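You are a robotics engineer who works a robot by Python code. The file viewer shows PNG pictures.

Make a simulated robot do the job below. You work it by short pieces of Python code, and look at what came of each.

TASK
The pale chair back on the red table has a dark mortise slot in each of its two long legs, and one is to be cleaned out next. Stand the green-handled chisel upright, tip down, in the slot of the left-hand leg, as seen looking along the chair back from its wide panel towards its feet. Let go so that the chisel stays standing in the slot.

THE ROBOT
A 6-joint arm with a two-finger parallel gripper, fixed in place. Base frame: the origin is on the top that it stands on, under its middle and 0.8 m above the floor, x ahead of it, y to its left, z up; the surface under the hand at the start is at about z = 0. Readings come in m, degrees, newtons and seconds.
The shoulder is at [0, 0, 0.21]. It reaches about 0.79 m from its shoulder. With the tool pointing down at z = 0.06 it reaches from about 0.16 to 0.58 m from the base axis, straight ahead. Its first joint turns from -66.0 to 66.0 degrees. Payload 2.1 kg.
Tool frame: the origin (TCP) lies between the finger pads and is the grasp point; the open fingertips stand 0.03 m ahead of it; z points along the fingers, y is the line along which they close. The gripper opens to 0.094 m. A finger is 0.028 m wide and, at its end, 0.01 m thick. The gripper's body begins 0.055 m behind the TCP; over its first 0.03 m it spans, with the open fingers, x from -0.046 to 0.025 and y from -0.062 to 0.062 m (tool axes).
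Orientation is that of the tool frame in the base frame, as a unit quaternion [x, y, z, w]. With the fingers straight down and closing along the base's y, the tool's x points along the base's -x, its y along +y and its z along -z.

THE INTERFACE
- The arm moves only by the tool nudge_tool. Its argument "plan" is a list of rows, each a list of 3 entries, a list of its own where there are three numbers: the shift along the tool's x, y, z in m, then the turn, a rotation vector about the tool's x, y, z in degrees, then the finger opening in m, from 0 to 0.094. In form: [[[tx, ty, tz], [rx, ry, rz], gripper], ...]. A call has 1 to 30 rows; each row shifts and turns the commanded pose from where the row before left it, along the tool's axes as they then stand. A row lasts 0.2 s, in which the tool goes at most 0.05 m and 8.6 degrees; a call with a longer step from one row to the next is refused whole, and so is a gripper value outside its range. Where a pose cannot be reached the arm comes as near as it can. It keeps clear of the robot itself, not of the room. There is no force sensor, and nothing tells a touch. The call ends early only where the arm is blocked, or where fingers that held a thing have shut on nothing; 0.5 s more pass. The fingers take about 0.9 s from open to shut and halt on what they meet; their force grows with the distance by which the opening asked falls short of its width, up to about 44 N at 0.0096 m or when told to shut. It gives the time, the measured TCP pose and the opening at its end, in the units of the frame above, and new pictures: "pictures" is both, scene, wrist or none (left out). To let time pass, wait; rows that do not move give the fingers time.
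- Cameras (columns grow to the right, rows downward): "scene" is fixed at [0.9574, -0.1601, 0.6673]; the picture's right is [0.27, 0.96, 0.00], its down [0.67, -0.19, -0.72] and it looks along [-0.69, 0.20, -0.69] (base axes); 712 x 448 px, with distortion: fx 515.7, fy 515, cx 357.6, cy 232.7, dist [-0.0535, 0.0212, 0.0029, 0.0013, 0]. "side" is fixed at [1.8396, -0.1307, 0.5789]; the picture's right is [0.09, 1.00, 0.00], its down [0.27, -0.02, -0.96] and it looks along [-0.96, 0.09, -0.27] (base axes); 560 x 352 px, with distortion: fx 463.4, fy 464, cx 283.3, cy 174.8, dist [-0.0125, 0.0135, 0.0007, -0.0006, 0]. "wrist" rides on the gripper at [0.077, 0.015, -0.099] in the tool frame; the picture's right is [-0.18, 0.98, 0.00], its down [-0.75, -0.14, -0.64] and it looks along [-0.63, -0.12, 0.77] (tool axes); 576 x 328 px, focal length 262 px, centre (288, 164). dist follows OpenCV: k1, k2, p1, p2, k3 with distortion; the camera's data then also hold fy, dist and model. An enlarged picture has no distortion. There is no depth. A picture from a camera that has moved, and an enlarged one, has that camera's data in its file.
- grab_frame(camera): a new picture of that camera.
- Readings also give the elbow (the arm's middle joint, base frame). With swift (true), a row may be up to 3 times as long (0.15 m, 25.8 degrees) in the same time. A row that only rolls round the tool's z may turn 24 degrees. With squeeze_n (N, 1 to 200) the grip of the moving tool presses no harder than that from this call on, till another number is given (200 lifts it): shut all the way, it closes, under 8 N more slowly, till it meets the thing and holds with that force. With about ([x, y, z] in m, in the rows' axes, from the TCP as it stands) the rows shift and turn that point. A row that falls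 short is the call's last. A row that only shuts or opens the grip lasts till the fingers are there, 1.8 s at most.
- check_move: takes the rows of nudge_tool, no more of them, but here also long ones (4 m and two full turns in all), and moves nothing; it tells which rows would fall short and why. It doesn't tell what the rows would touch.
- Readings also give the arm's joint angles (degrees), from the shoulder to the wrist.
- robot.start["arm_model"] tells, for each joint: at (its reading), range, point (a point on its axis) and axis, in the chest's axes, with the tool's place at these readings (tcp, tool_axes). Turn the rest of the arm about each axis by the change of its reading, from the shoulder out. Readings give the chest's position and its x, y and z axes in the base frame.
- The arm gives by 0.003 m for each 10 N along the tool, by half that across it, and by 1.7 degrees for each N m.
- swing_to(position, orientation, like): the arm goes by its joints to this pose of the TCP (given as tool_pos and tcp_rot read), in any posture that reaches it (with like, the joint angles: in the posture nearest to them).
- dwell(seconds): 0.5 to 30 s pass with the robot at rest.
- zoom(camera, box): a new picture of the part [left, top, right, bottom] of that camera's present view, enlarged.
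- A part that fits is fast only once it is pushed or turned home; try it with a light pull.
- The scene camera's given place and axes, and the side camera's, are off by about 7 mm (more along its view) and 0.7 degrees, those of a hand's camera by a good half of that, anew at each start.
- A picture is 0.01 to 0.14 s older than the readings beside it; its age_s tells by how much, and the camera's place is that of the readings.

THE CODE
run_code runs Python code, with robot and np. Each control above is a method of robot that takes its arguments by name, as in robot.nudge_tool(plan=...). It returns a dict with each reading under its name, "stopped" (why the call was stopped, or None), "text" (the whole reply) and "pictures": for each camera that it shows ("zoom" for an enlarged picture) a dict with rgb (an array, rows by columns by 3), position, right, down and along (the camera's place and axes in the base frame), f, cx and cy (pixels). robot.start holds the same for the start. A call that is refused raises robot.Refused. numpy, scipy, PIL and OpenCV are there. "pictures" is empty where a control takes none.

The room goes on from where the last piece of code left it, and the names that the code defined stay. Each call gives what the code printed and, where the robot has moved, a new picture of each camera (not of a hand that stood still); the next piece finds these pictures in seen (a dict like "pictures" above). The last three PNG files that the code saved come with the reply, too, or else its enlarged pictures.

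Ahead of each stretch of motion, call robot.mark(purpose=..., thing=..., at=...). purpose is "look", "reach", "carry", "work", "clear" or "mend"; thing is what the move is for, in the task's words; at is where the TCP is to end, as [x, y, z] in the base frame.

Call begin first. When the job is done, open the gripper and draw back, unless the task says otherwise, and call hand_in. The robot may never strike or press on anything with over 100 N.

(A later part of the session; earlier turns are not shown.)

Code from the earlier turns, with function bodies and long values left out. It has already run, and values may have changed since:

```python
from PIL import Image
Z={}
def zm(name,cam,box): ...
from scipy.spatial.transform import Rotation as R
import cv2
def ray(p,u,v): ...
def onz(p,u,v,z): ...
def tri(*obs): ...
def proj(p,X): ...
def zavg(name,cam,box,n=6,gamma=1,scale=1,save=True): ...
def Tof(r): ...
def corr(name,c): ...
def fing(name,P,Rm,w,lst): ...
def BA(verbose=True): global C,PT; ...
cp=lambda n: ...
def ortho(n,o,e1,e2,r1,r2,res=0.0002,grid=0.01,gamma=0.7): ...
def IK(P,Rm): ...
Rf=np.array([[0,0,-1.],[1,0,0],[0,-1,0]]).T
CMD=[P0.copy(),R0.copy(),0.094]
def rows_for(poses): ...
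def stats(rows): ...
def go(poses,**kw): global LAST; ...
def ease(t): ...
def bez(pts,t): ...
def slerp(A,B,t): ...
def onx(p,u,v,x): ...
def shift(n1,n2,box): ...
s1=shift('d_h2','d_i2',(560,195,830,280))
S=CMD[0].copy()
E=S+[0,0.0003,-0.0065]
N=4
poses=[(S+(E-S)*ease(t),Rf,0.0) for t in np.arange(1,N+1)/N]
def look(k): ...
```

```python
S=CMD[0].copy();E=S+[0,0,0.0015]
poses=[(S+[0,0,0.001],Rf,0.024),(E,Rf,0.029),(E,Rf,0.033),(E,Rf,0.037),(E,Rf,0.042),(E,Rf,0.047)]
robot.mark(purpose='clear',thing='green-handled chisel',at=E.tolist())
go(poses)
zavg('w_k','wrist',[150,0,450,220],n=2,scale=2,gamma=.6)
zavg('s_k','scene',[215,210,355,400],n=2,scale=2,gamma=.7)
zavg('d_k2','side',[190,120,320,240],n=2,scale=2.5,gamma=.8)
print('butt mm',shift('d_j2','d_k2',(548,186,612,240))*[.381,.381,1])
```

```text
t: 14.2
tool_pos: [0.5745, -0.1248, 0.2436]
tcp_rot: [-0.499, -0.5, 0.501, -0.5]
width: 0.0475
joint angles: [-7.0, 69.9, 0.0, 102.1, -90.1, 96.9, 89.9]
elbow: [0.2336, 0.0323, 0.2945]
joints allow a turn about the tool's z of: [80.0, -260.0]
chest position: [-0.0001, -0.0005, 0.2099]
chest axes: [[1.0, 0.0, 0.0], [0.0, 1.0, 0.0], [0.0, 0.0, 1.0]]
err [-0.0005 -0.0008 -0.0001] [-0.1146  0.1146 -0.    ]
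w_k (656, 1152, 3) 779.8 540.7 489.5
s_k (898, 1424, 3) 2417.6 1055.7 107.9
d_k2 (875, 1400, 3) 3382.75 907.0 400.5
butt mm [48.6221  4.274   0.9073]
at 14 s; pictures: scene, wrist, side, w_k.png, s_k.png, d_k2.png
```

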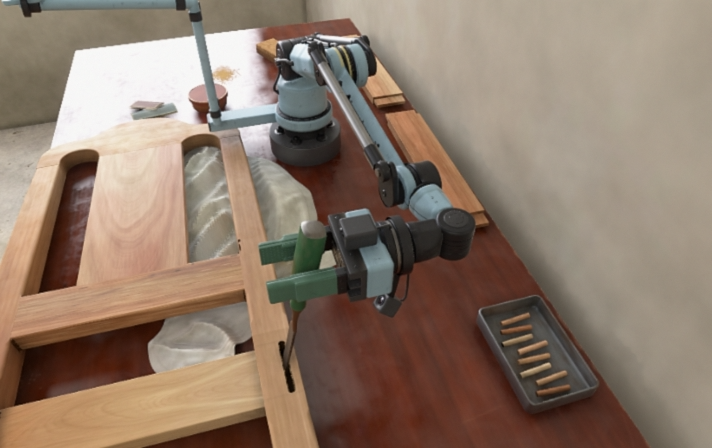

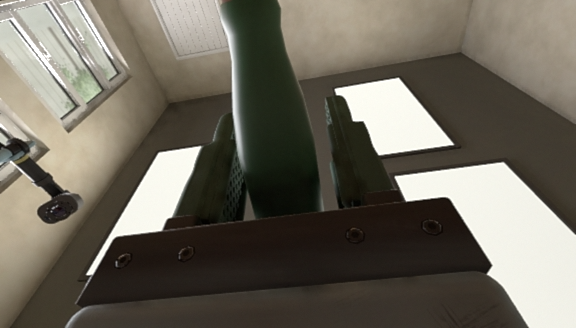

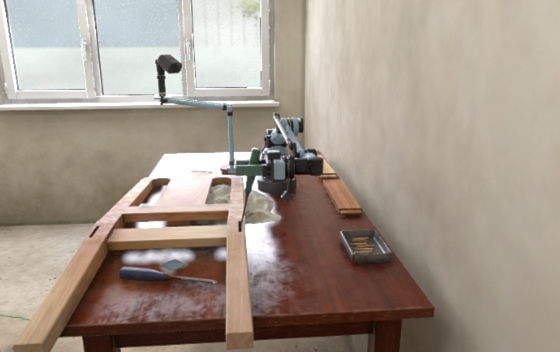

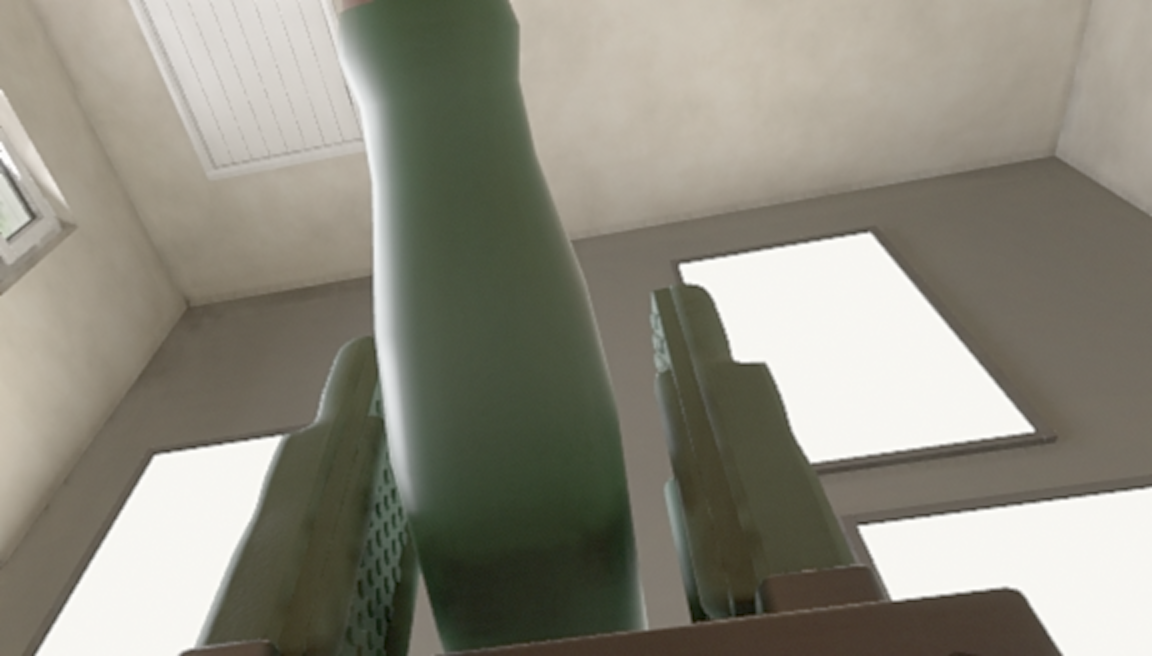

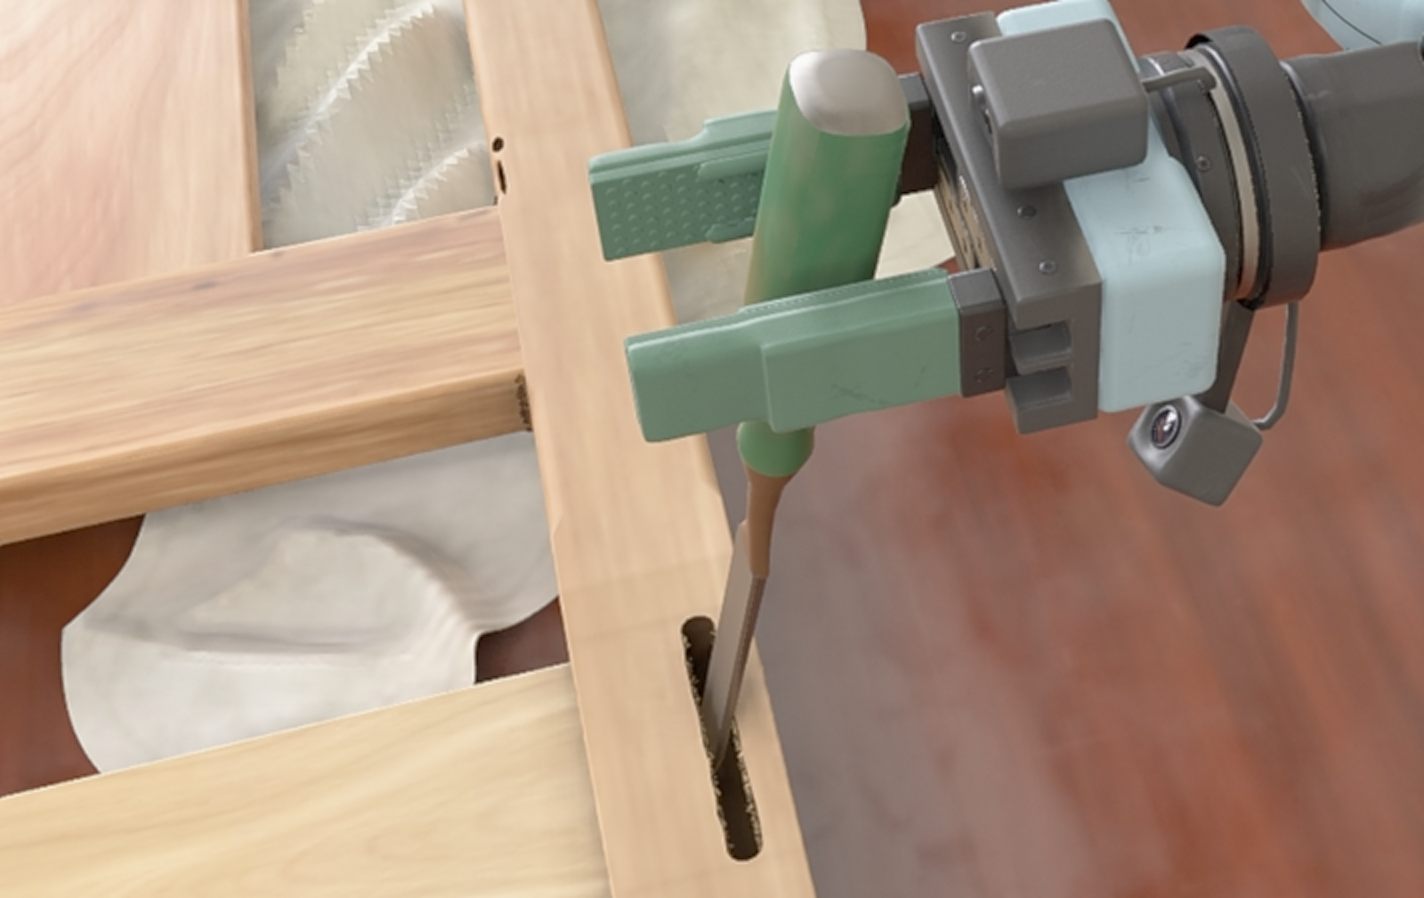

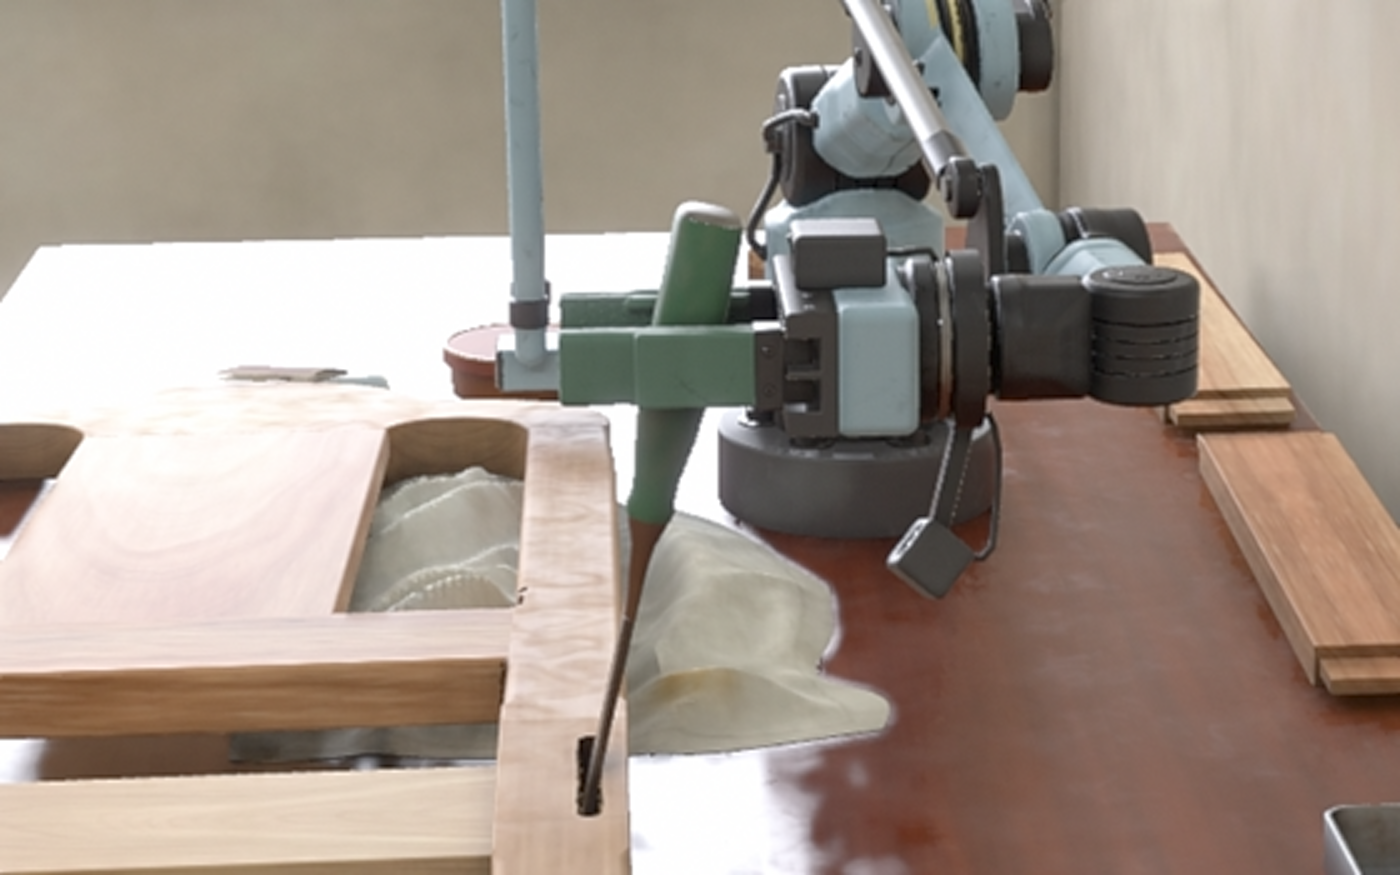

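```python
zavg('s_k1','scene',[250,325,330,400],n=3,scale=2,gamma=.5)
zavg('d_k','side',[205,190,275,240],n=3,scale=2,gamma=.55)
zavg('d_k3','side',[225,210,260,236],n=3,scale=2,gamma=.5)
bt=tri((cp('s_k'),848,88),(cp('d_k2'),708,211));print('butt',bt)
print('butt before',tri((cp('s_h2'),525,142),(cp('d_h2'),575,77)))
```

```text
s_k1 (898, 1424, 3) 6100.8 1516.7 -1093.1
d_k (700, 1120, 3) 6501.0 1167.3 -212.9
d_k3 (700, 1120, 3) 12473.8 1658.3 -944.7
butt (array([ 0.5762, -0.0963,  0.296 ]), [0.0004, 0.0004])
butt before (array([ 0.5762, -0.1455,  0.3485]), [0.0001, 0.0001])
at 14 s; pictures: s_k1.png, d_k.png, d_k3.png
```

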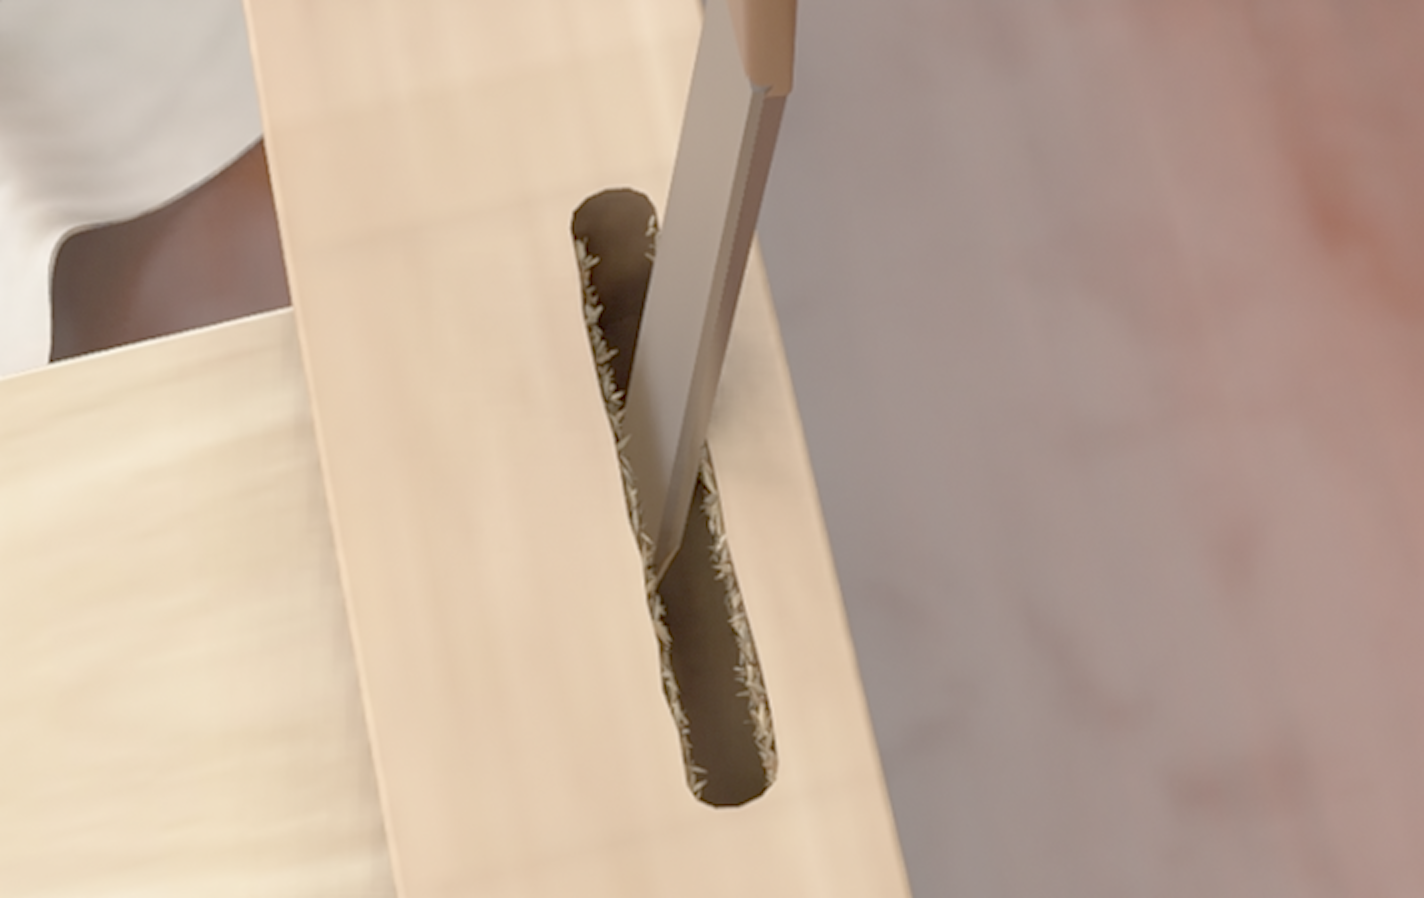

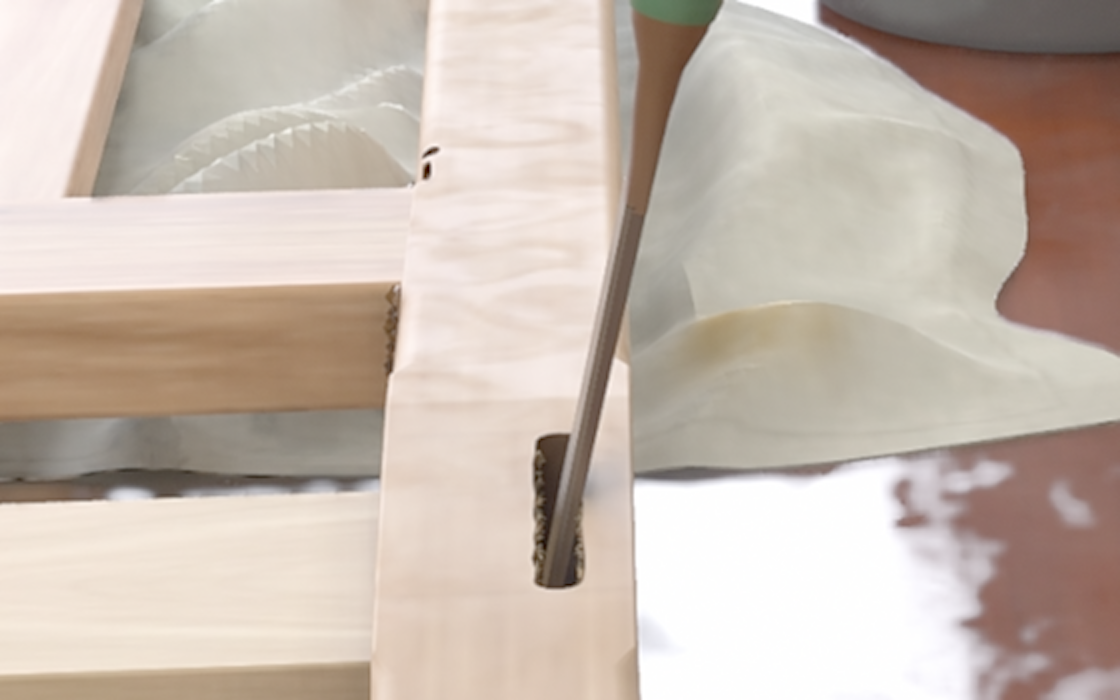

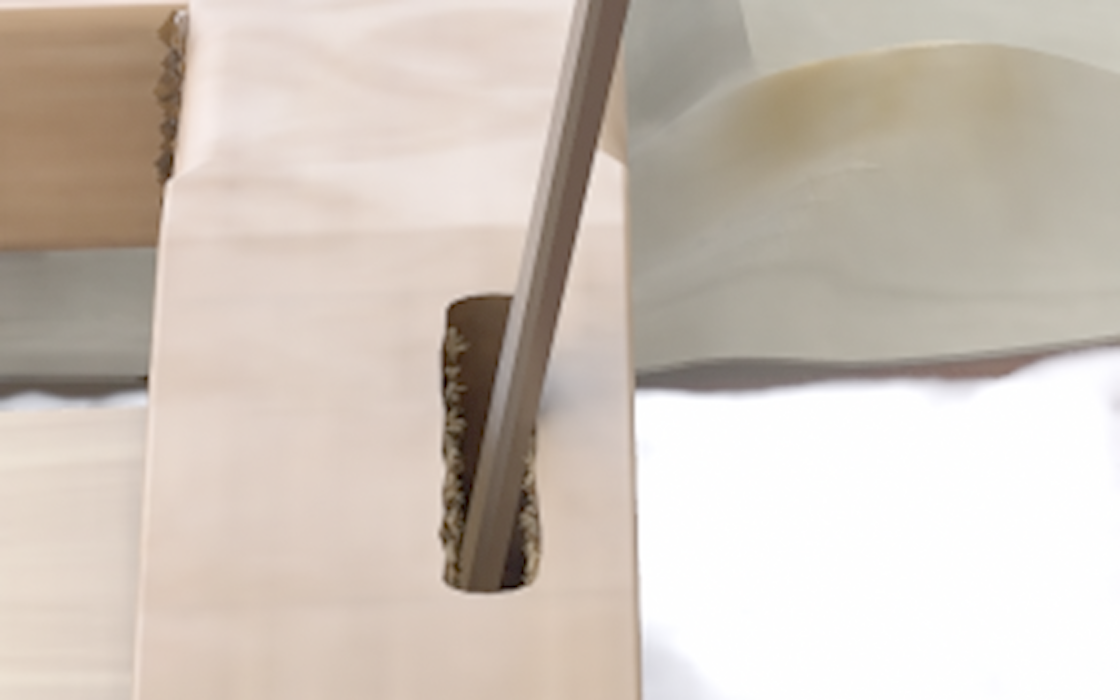

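```python
print('tip now',onx(cp('s_k1'),652,589,0.5865),onz(cp('s_k1'),652,589,0.045))
print('tip seated',onx(cp('s_j'),733,667,0.5865),onz(cp('s_j'),733,667,0.045))
print('shoulder now',tri((cp('s_k1'),760,89),(cp('d_k'),632,208)))
print('shoulder seated',tri((cp('s_j'),684,307),(cp('d_j'),557,199)))
for u,v in [(627,5),(541,400),(500,585),(575,5),(462,575)]: print(onx(cp('d_k3'),u,v,0.585))
for u,v in [(786,97),(705,440),(679,547),(752,92)]: print('s',onx(cp('s_k1'),u,v,0.585))
d=bt[0]-np.array([0.577,-0.1505,0.045]);print(np.degrees(np.arctan2(d[1],d[2])),np.degrees(np.arctan2(d[0],d[2])))
# handle edges in the wrist picture against the fingers
P4,R4=Tof(LAST)
Image.fromarray(ortho('w_k',P4+R4@[0,0,-0.017],R4[:,1],R4@np.array([-np.cos(.21),0,-np.sin(.21)]),(-.04,.04),(-.08,.03),res=0.00015,gamma=.5)).save('o.png')
```

```text
tip now [ 0.5865 -0.1517  0.0476] [ 0.5849 -0.1516  0.045 ]
tip seated [ 0.5865 -0.1487  0.0456] [ 0.5861 -0.1487  0.045 ]
shoulder now (array([ 0.5848, -0.1313,  0.1351]), [0.0004, 0.0004])
shoulder seated (array([ 0.5854, -0.1465,  0.1378]), [0.0004, 0.0004])
[ 0.585  -0.1318  0.1193]
[ 0.585  -0.1421  0.0746]
[ 0.585  -0.147   0.0535]
[ 0.585  -0.1373  0.1195]
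[ 0.585  -0.1511  0.0548]
s [ 0.585  -0.1291  0.1329]
s [ 0.585  -0.1431  0.0727]
s [ 0.585  -0.1479  0.0524]
s [ 0.585  -0.1325  0.1352]
12.193917640654005 -0.18466875332418184
at 14 s; pictures: o.png
```

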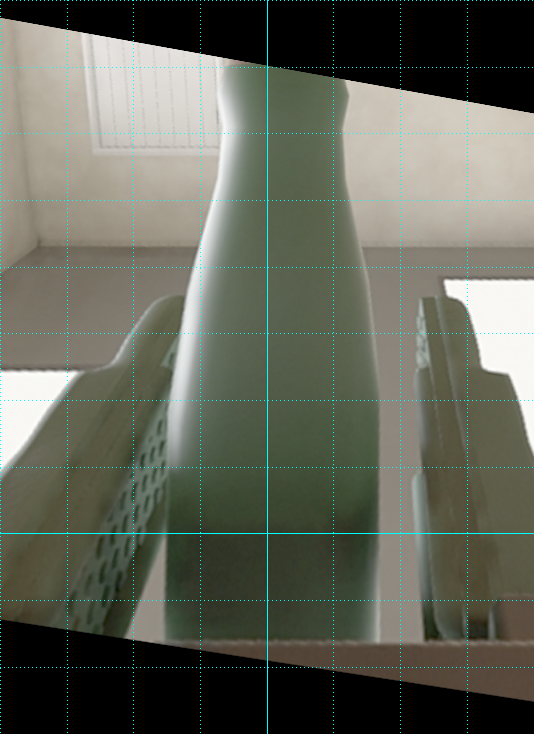

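```python
S=CMD[0].copy();piv=np.array([0.577,-0.1428,0.0725])+(S-P4)+[0,-0.002,0]
poses=[(S+[0.0005,0,0],Rf,0.036),(S+[0.0005,0,0],Rf,0.0)]
S1=S+[0.0005,0,0];N=7
for t in np.arange(1,N+1)/N:
    Q=R.from_euler('x',11*ease(t),degrees=True).as_matrix()
    poses.append((piv+Q@(S1-piv)+np.array([0,0.0005,0.003])*ease(min(1,2*t)),Q@Rf,0.0))
rows=rows_for(poses);stats(rows);ck=robot.check_move(plan=rows)['text'];print(ck)
assert 'every row' in ck
robot.mark(purpose='mend',thing='green-handled chisel, set upright in the slot',at=poses[-1][0].tolist())
go(poses)
def look2(k):
    zavg('s_'+k+'1','scene',[250,325,330,400],n=2,scale=2,gamma=.5)
    zavg('d_'+k+'3','side',[225,210,260,236],n=2,scale=2,gamma=.5)
    zavg('d_'+k+'2','side',[190,120,320,240],n=2,scale=2.5,gamma=.8)
    zavg('d_'+k,'side',[205,190,275,240],n=2,scale=2,save=False)
    zavg('s_'+k,'scene',[215,210,355,400],n=2,scale=2,save=False)
look2('m')
```

```text
9 0.0070159375274103375 2.3411078717201157
every row is in reach
t: 17.0
tool_pos: [0.5745, -0.1583, 0.2473]
tcp_rot: [0.546, 0.544, -0.451, 0.45]
width: 0.0341
joint angles: [-3.4, 65.5, 0.0, 96.8, -79.1, 93.4, 90.8]
elbow: [0.2254, 0.0126, 0.315]
joints allow a turn about the tool's z of: [80.0, -260.0]
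chest position: [-0.0001, -0.0005, 0.2099]
chest axes: [[1.0, 0.0, 0.0], [0.0, 1.0, 0.0], [0.0, 0.0, 1.0]]
err [-0.001  -0.0018 -0.0001] [-0.1546 -0.0406 -0.1766]
s_m1 (898, 1424, 3) 6100.8 1516.7 -1093.1
d_m3 (700, 1120, 3) 12473.8 1658.3 -944.7
d_m2 (875, 1400, 3) 3382.75 907.0 400.5
d_m (700, 1120, 3) 6501.0 1167.3 -212.9
s_m (898, 1424, 3) 2417.6 1055.7 107.9
at 17 s; pictures: scene, wrist, side, s_m1.png, d_m3.png, d_m2.png
```

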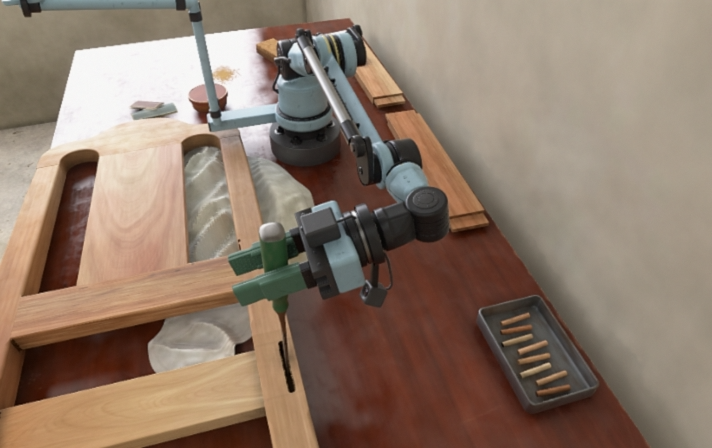

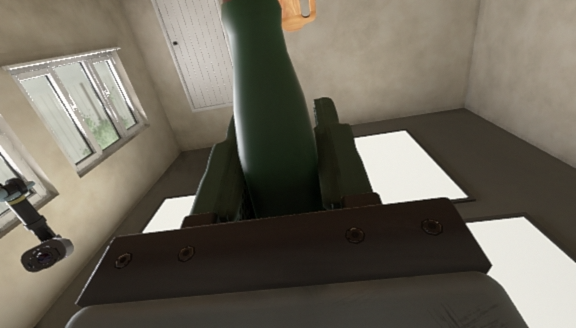

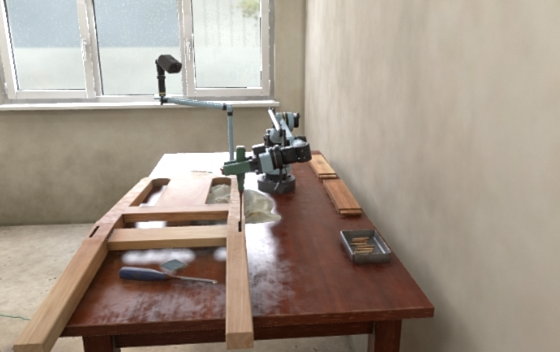

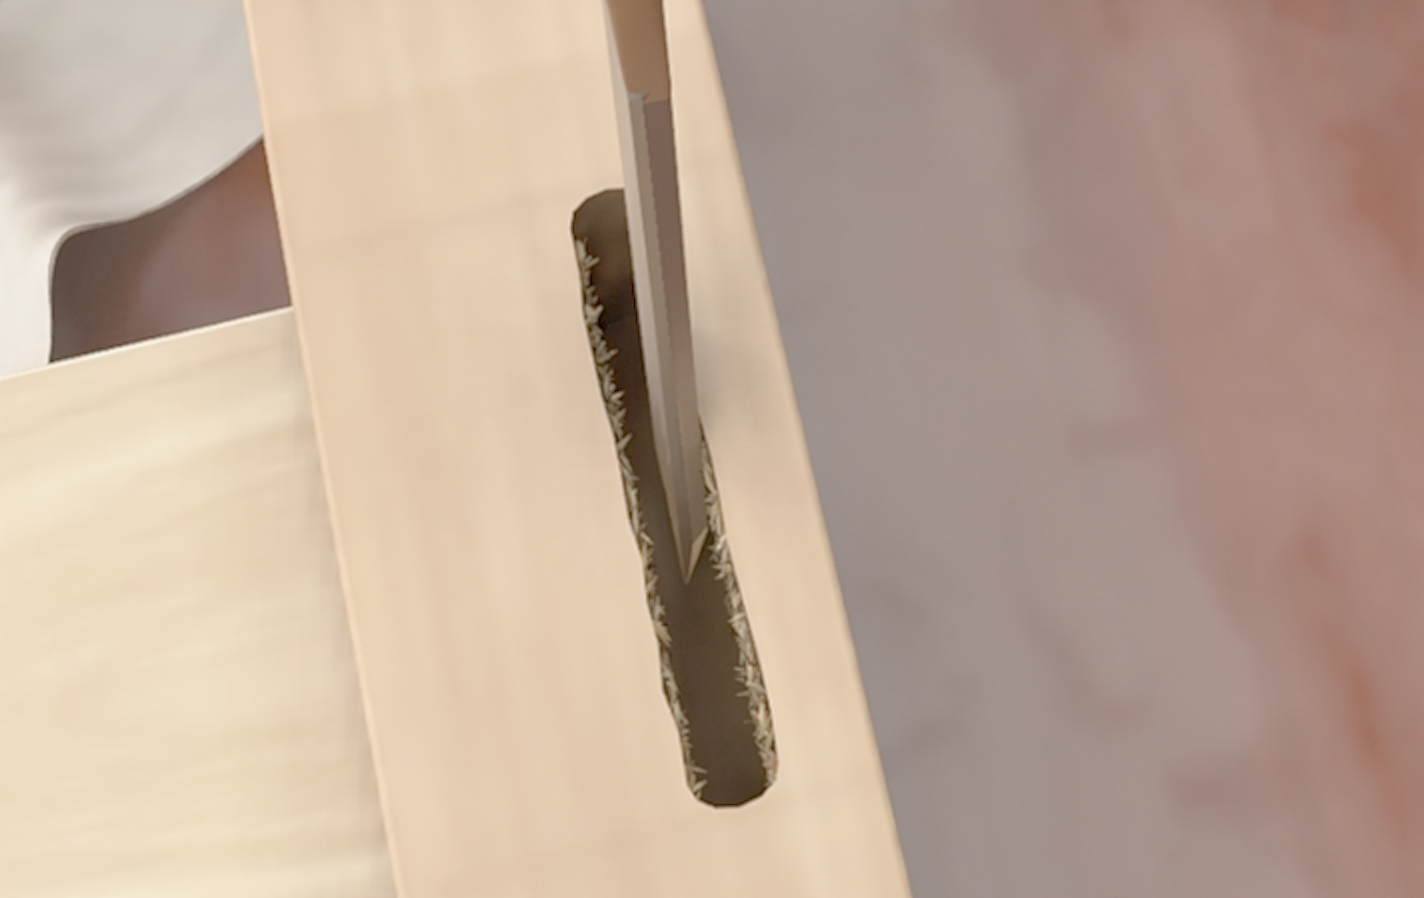

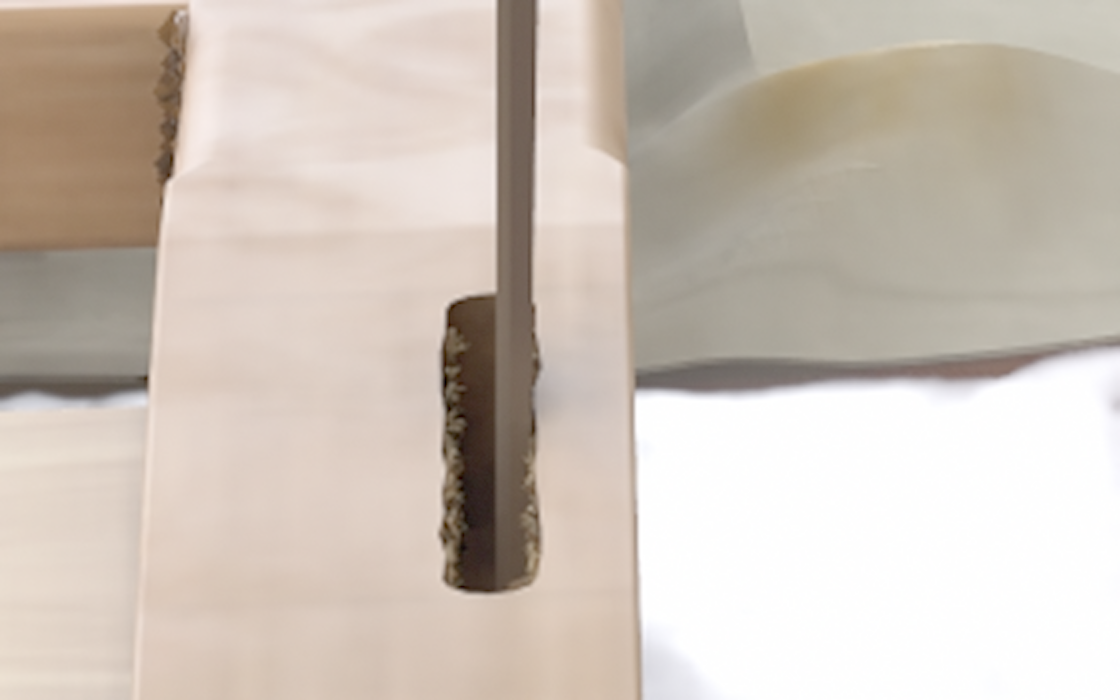

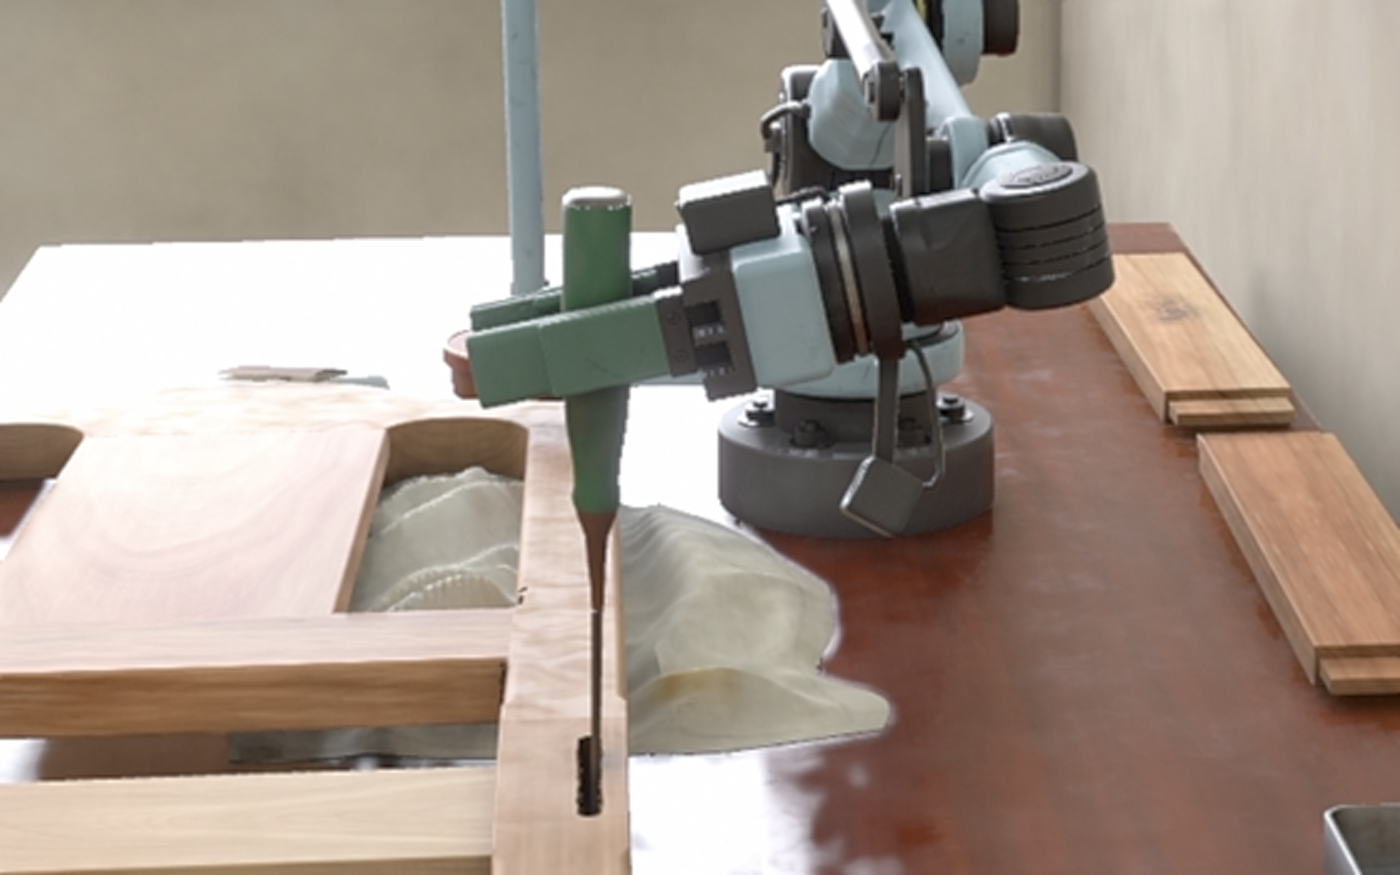

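```python
print('tip',onx(cp('s_m1'),687,585,0.5853))
print('shoulder',tri((cp('s_m1'),637,95),(cp('d_m2'),595,610)))
for u,v in [(537,5),(532,400),(498,5),(497,400),(496,580)]: print(onx(cp('d_m3'),u,v,0.585))
print('rim',onx(cp('s_m1'),701,440,0.584))
bt=onx(cp('d_m2'),597,194,0.576);print(bt,np.degrees(np.arctan2(bt[1]+0.1455,bt[2]-0.047)))
print('butt vs seated mm',shift('d_j2','d_m2',(556,186,612,240))*[.381,.381,1])
```

```text
tip [ 0.5853 -0.1477  0.0446]
shoulder (array([ 0.5852, -0.1441,  0.1397]), [0.0002, 0.0002])
[ 0.585  -0.1413  0.1196]
[ 0.585  -0.143   0.0747]
[ 0.585  -0.1454  0.1197]
[ 0.585  -0.1468  0.0748]
[ 0.585  -0.1475  0.0541]
rim [ 0.584  -0.1435  0.0713]
[ 0.576  -0.1387  0.3034] 1.5281313492611928
butt vs seated mm [ 6.443  -1.4078  0.9849]
at 17 s; pictures: none, as the robot has not moved
```

```python
S=CMD[0].copy();Rm_=CMD[1].copy();E=S+[0,0.0002,-0.0028];N=3
robot.mark(purpose='mend',thing='green-handled chisel, seated in the slot',at=E.tolist())
go([(S+(E-S)*ease(t),Rm_,0.0) for t in np.arange(1,N+1)/N])
look2('n')
print('butt vs seated mm',shift('d_j2','d_n2',(556,186,612,240))*[.381,.381,1])
print('butt vs last mm',shift('d_m2','d_n2',(558,180,636,240))*[.381,.381,1])
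print('tip vs last px',shift('s_m1','s_n1',(668,520,706,600)))
```

```text
t: 17.6
tool_pos: [0.575, -0.1577, 0.2464]
tcp_rot: [0.546, 0.544, -0.45, 0.451]
width: 0.0341
joint angles: [-3.4, 65.6, 0.0, 97.0, -79.1, 93.4, 90.7]
elbow: [0.2266, 0.0127, 0.3083]
joints allow a turn about the tool's z of: [80.0, -260.0]
chest position: [-0.0001, -0.0005, 0.2099]
chest axes: [[1.0, 0.0, 0.0], [0.0, 1.0, 0.0], [0.0, 0.0, 1.0]]
err [-0.0005 -0.0014  0.0018] [-0.1546 -0.1656 -0.0735]
s_n1 (898, 1424, 3) 6100.8 1516.7 -1093.1
d_n3 (700, 1120, 3) 12473.8 1658.3 -944.7
d_n2 (875, 1400, 3) 3382.75 907.0 400.5
d_n (700, 1120, 3) 6501.0 1167.3 -212.9
s_n (898, 1424, 3) 2417.6 1055.7 107.9
butt vs seated mm [ 5.9911 -0.1823  0.9824]
butt vs last mm [0.2562 1.1392 0.9829]
tip vs last px [0.9158 4.9304 0.9912]
at 18 s; pictures: scene, wrist, side, s_n1.png, d_n3.png, d_n2.png
```

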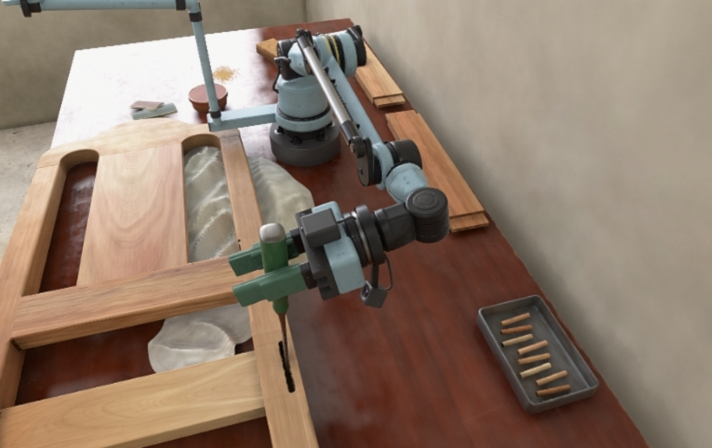

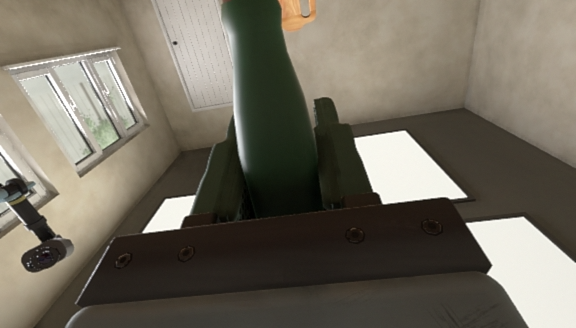

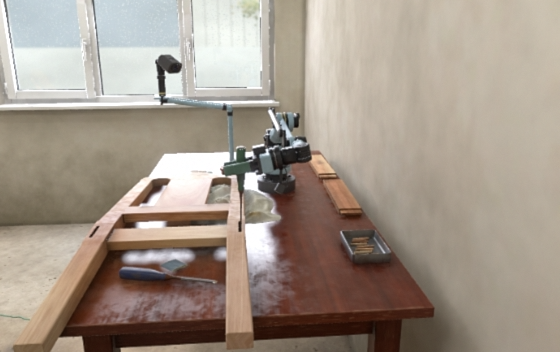

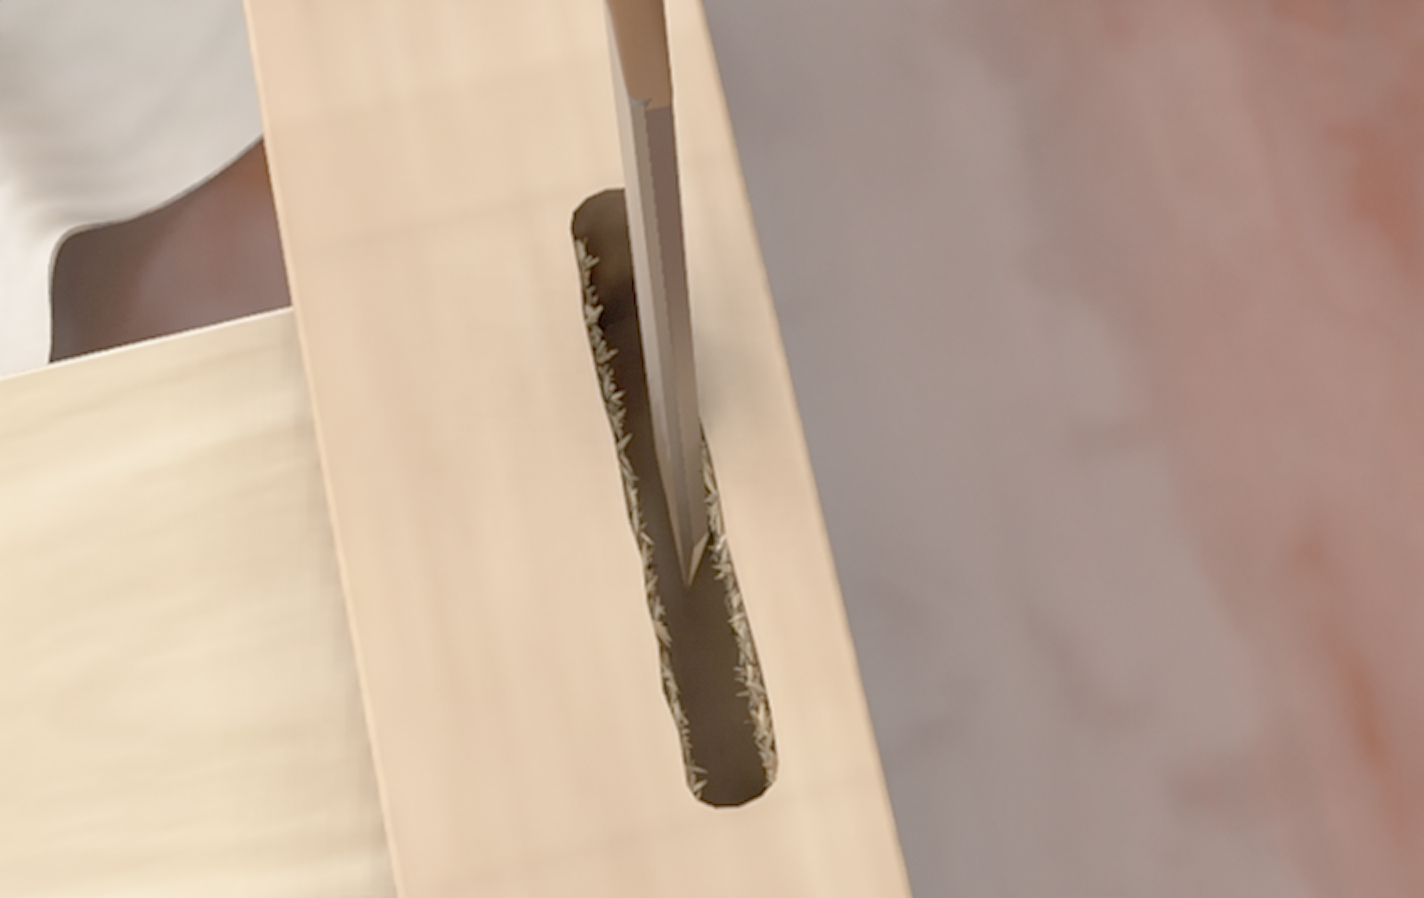

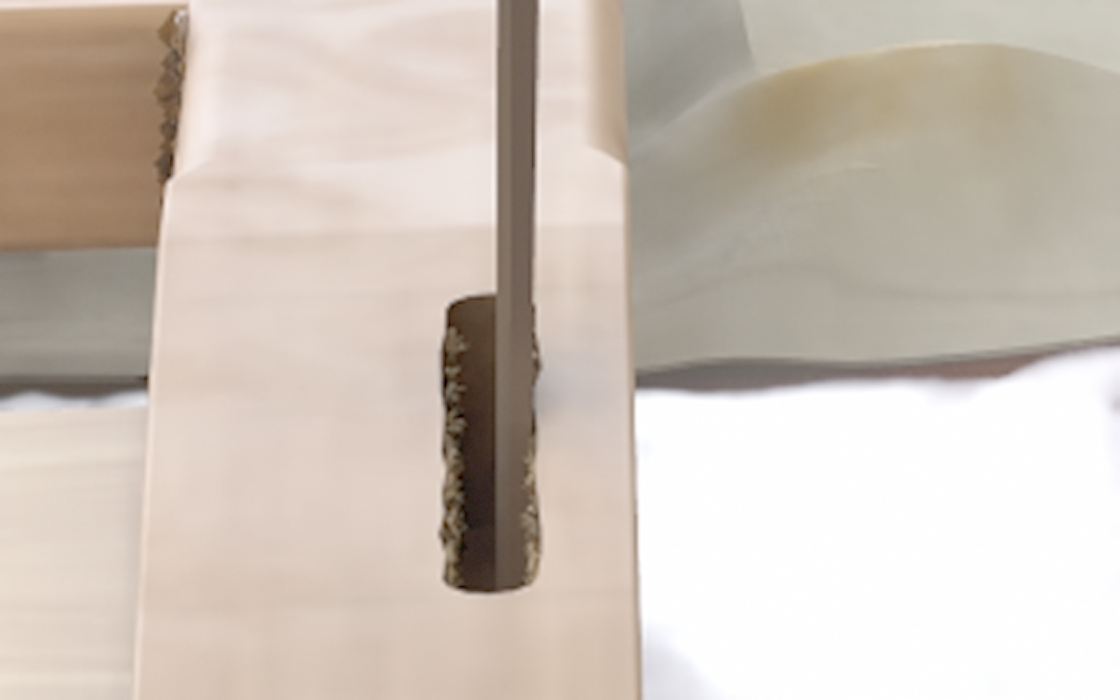

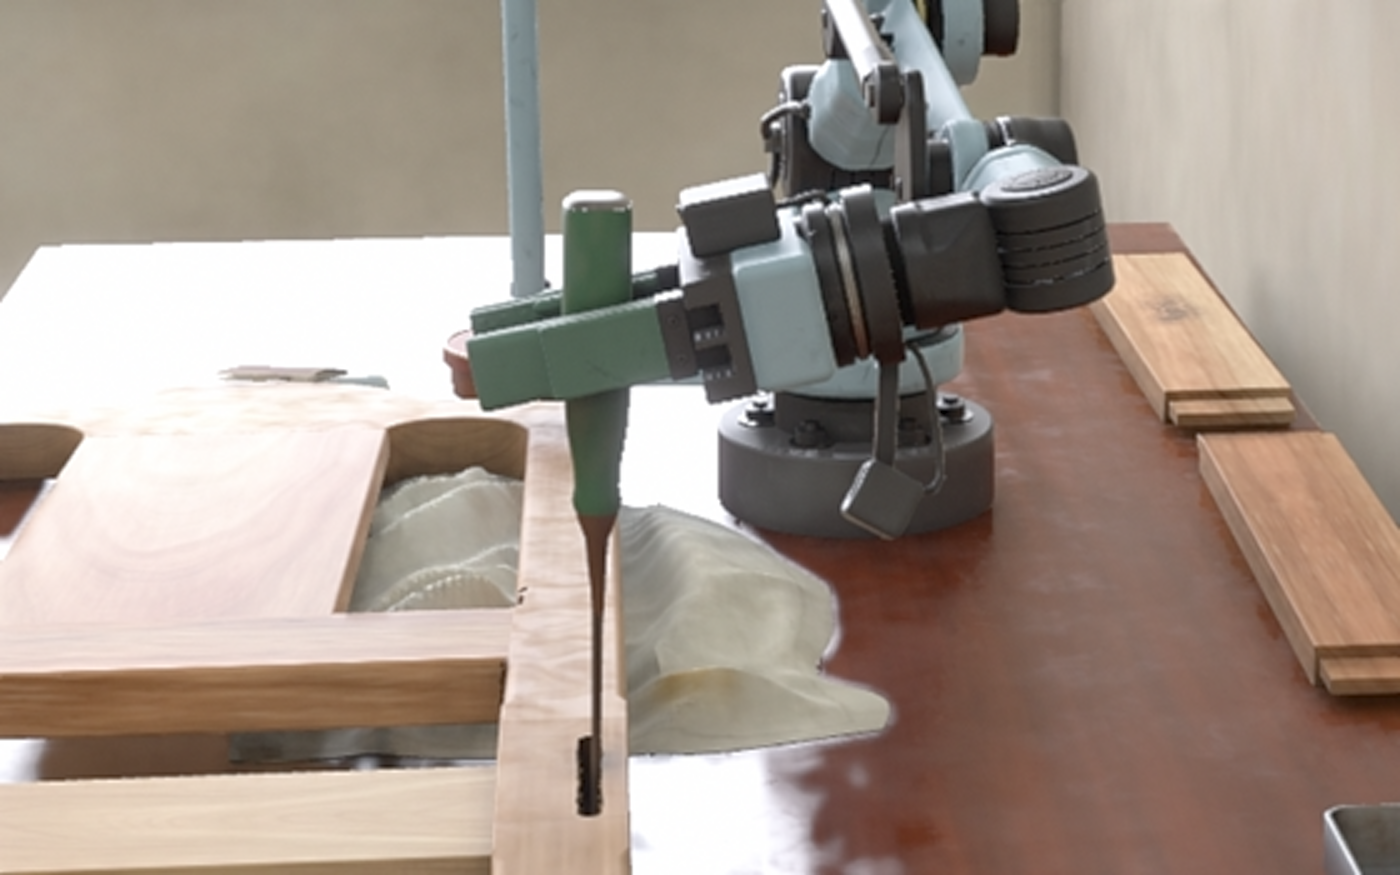

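```python
S=CMD[0].copy();E=S+[0,0,0.0005]
robot.mark(purpose='clear',thing='green-handled chisel',at=E.tolist())
go([(E,Rm_,w) for w in (0.028,0.032,0.036,0.040,0.046,0.054)])
look2('p')
print('butt vs last mm',shift('d_n2','d_p2',(558,183,636,243))*[.381,.381,1])
print('tip vs last px',shift('s_n1','s_p1',(668,525,706,605)))
```

```text
t: 20.2
tool_pos: [0.5753, -0.1576, 0.2455]
tcp_rot: [0.545, 0.544, -0.451, 0.451]
width: 0.0533
joint angles: [-3.5, 66.0, 0.0, 96.8, -79.3, 93.5, 90.7]
elbow: [0.2295, 0.0157, 0.3108]
joints allow a turn about the tool's z of: [80.0, -260.0]
chest position: [-0.0001, -0.0005, 0.2099]
chest axes: [[1.0, 0.0, 0.0], [0.0, 1.0, 0.0], [0.0, 0.0, 1.0]]
err [-0.0002 -0.0013  0.0004] [-0.2687 -0.0515 -0.0625]
s_p1 (898, 1424, 3) 6100.8 1516.7 -1093.1
d_p3 (700, 1120, 3) 12473.8 1658.3 -944.7
d_p2 (875, 1400, 3) 3382.75 907.0 400.5
d_p (700, 1120, 3) 6501.0 1167.3 -212.9
s_p (898, 1424, 3) 2417.6 1055.7 107.9
butt vs last mm [18.9639  2.3801  0.9291]
tip vs last px [ -65.2202 -297.2681    0.5897]
at 20 s; pictures: scene, wrist, side, s_p1.png, d_p3.png, d_p2.png
```

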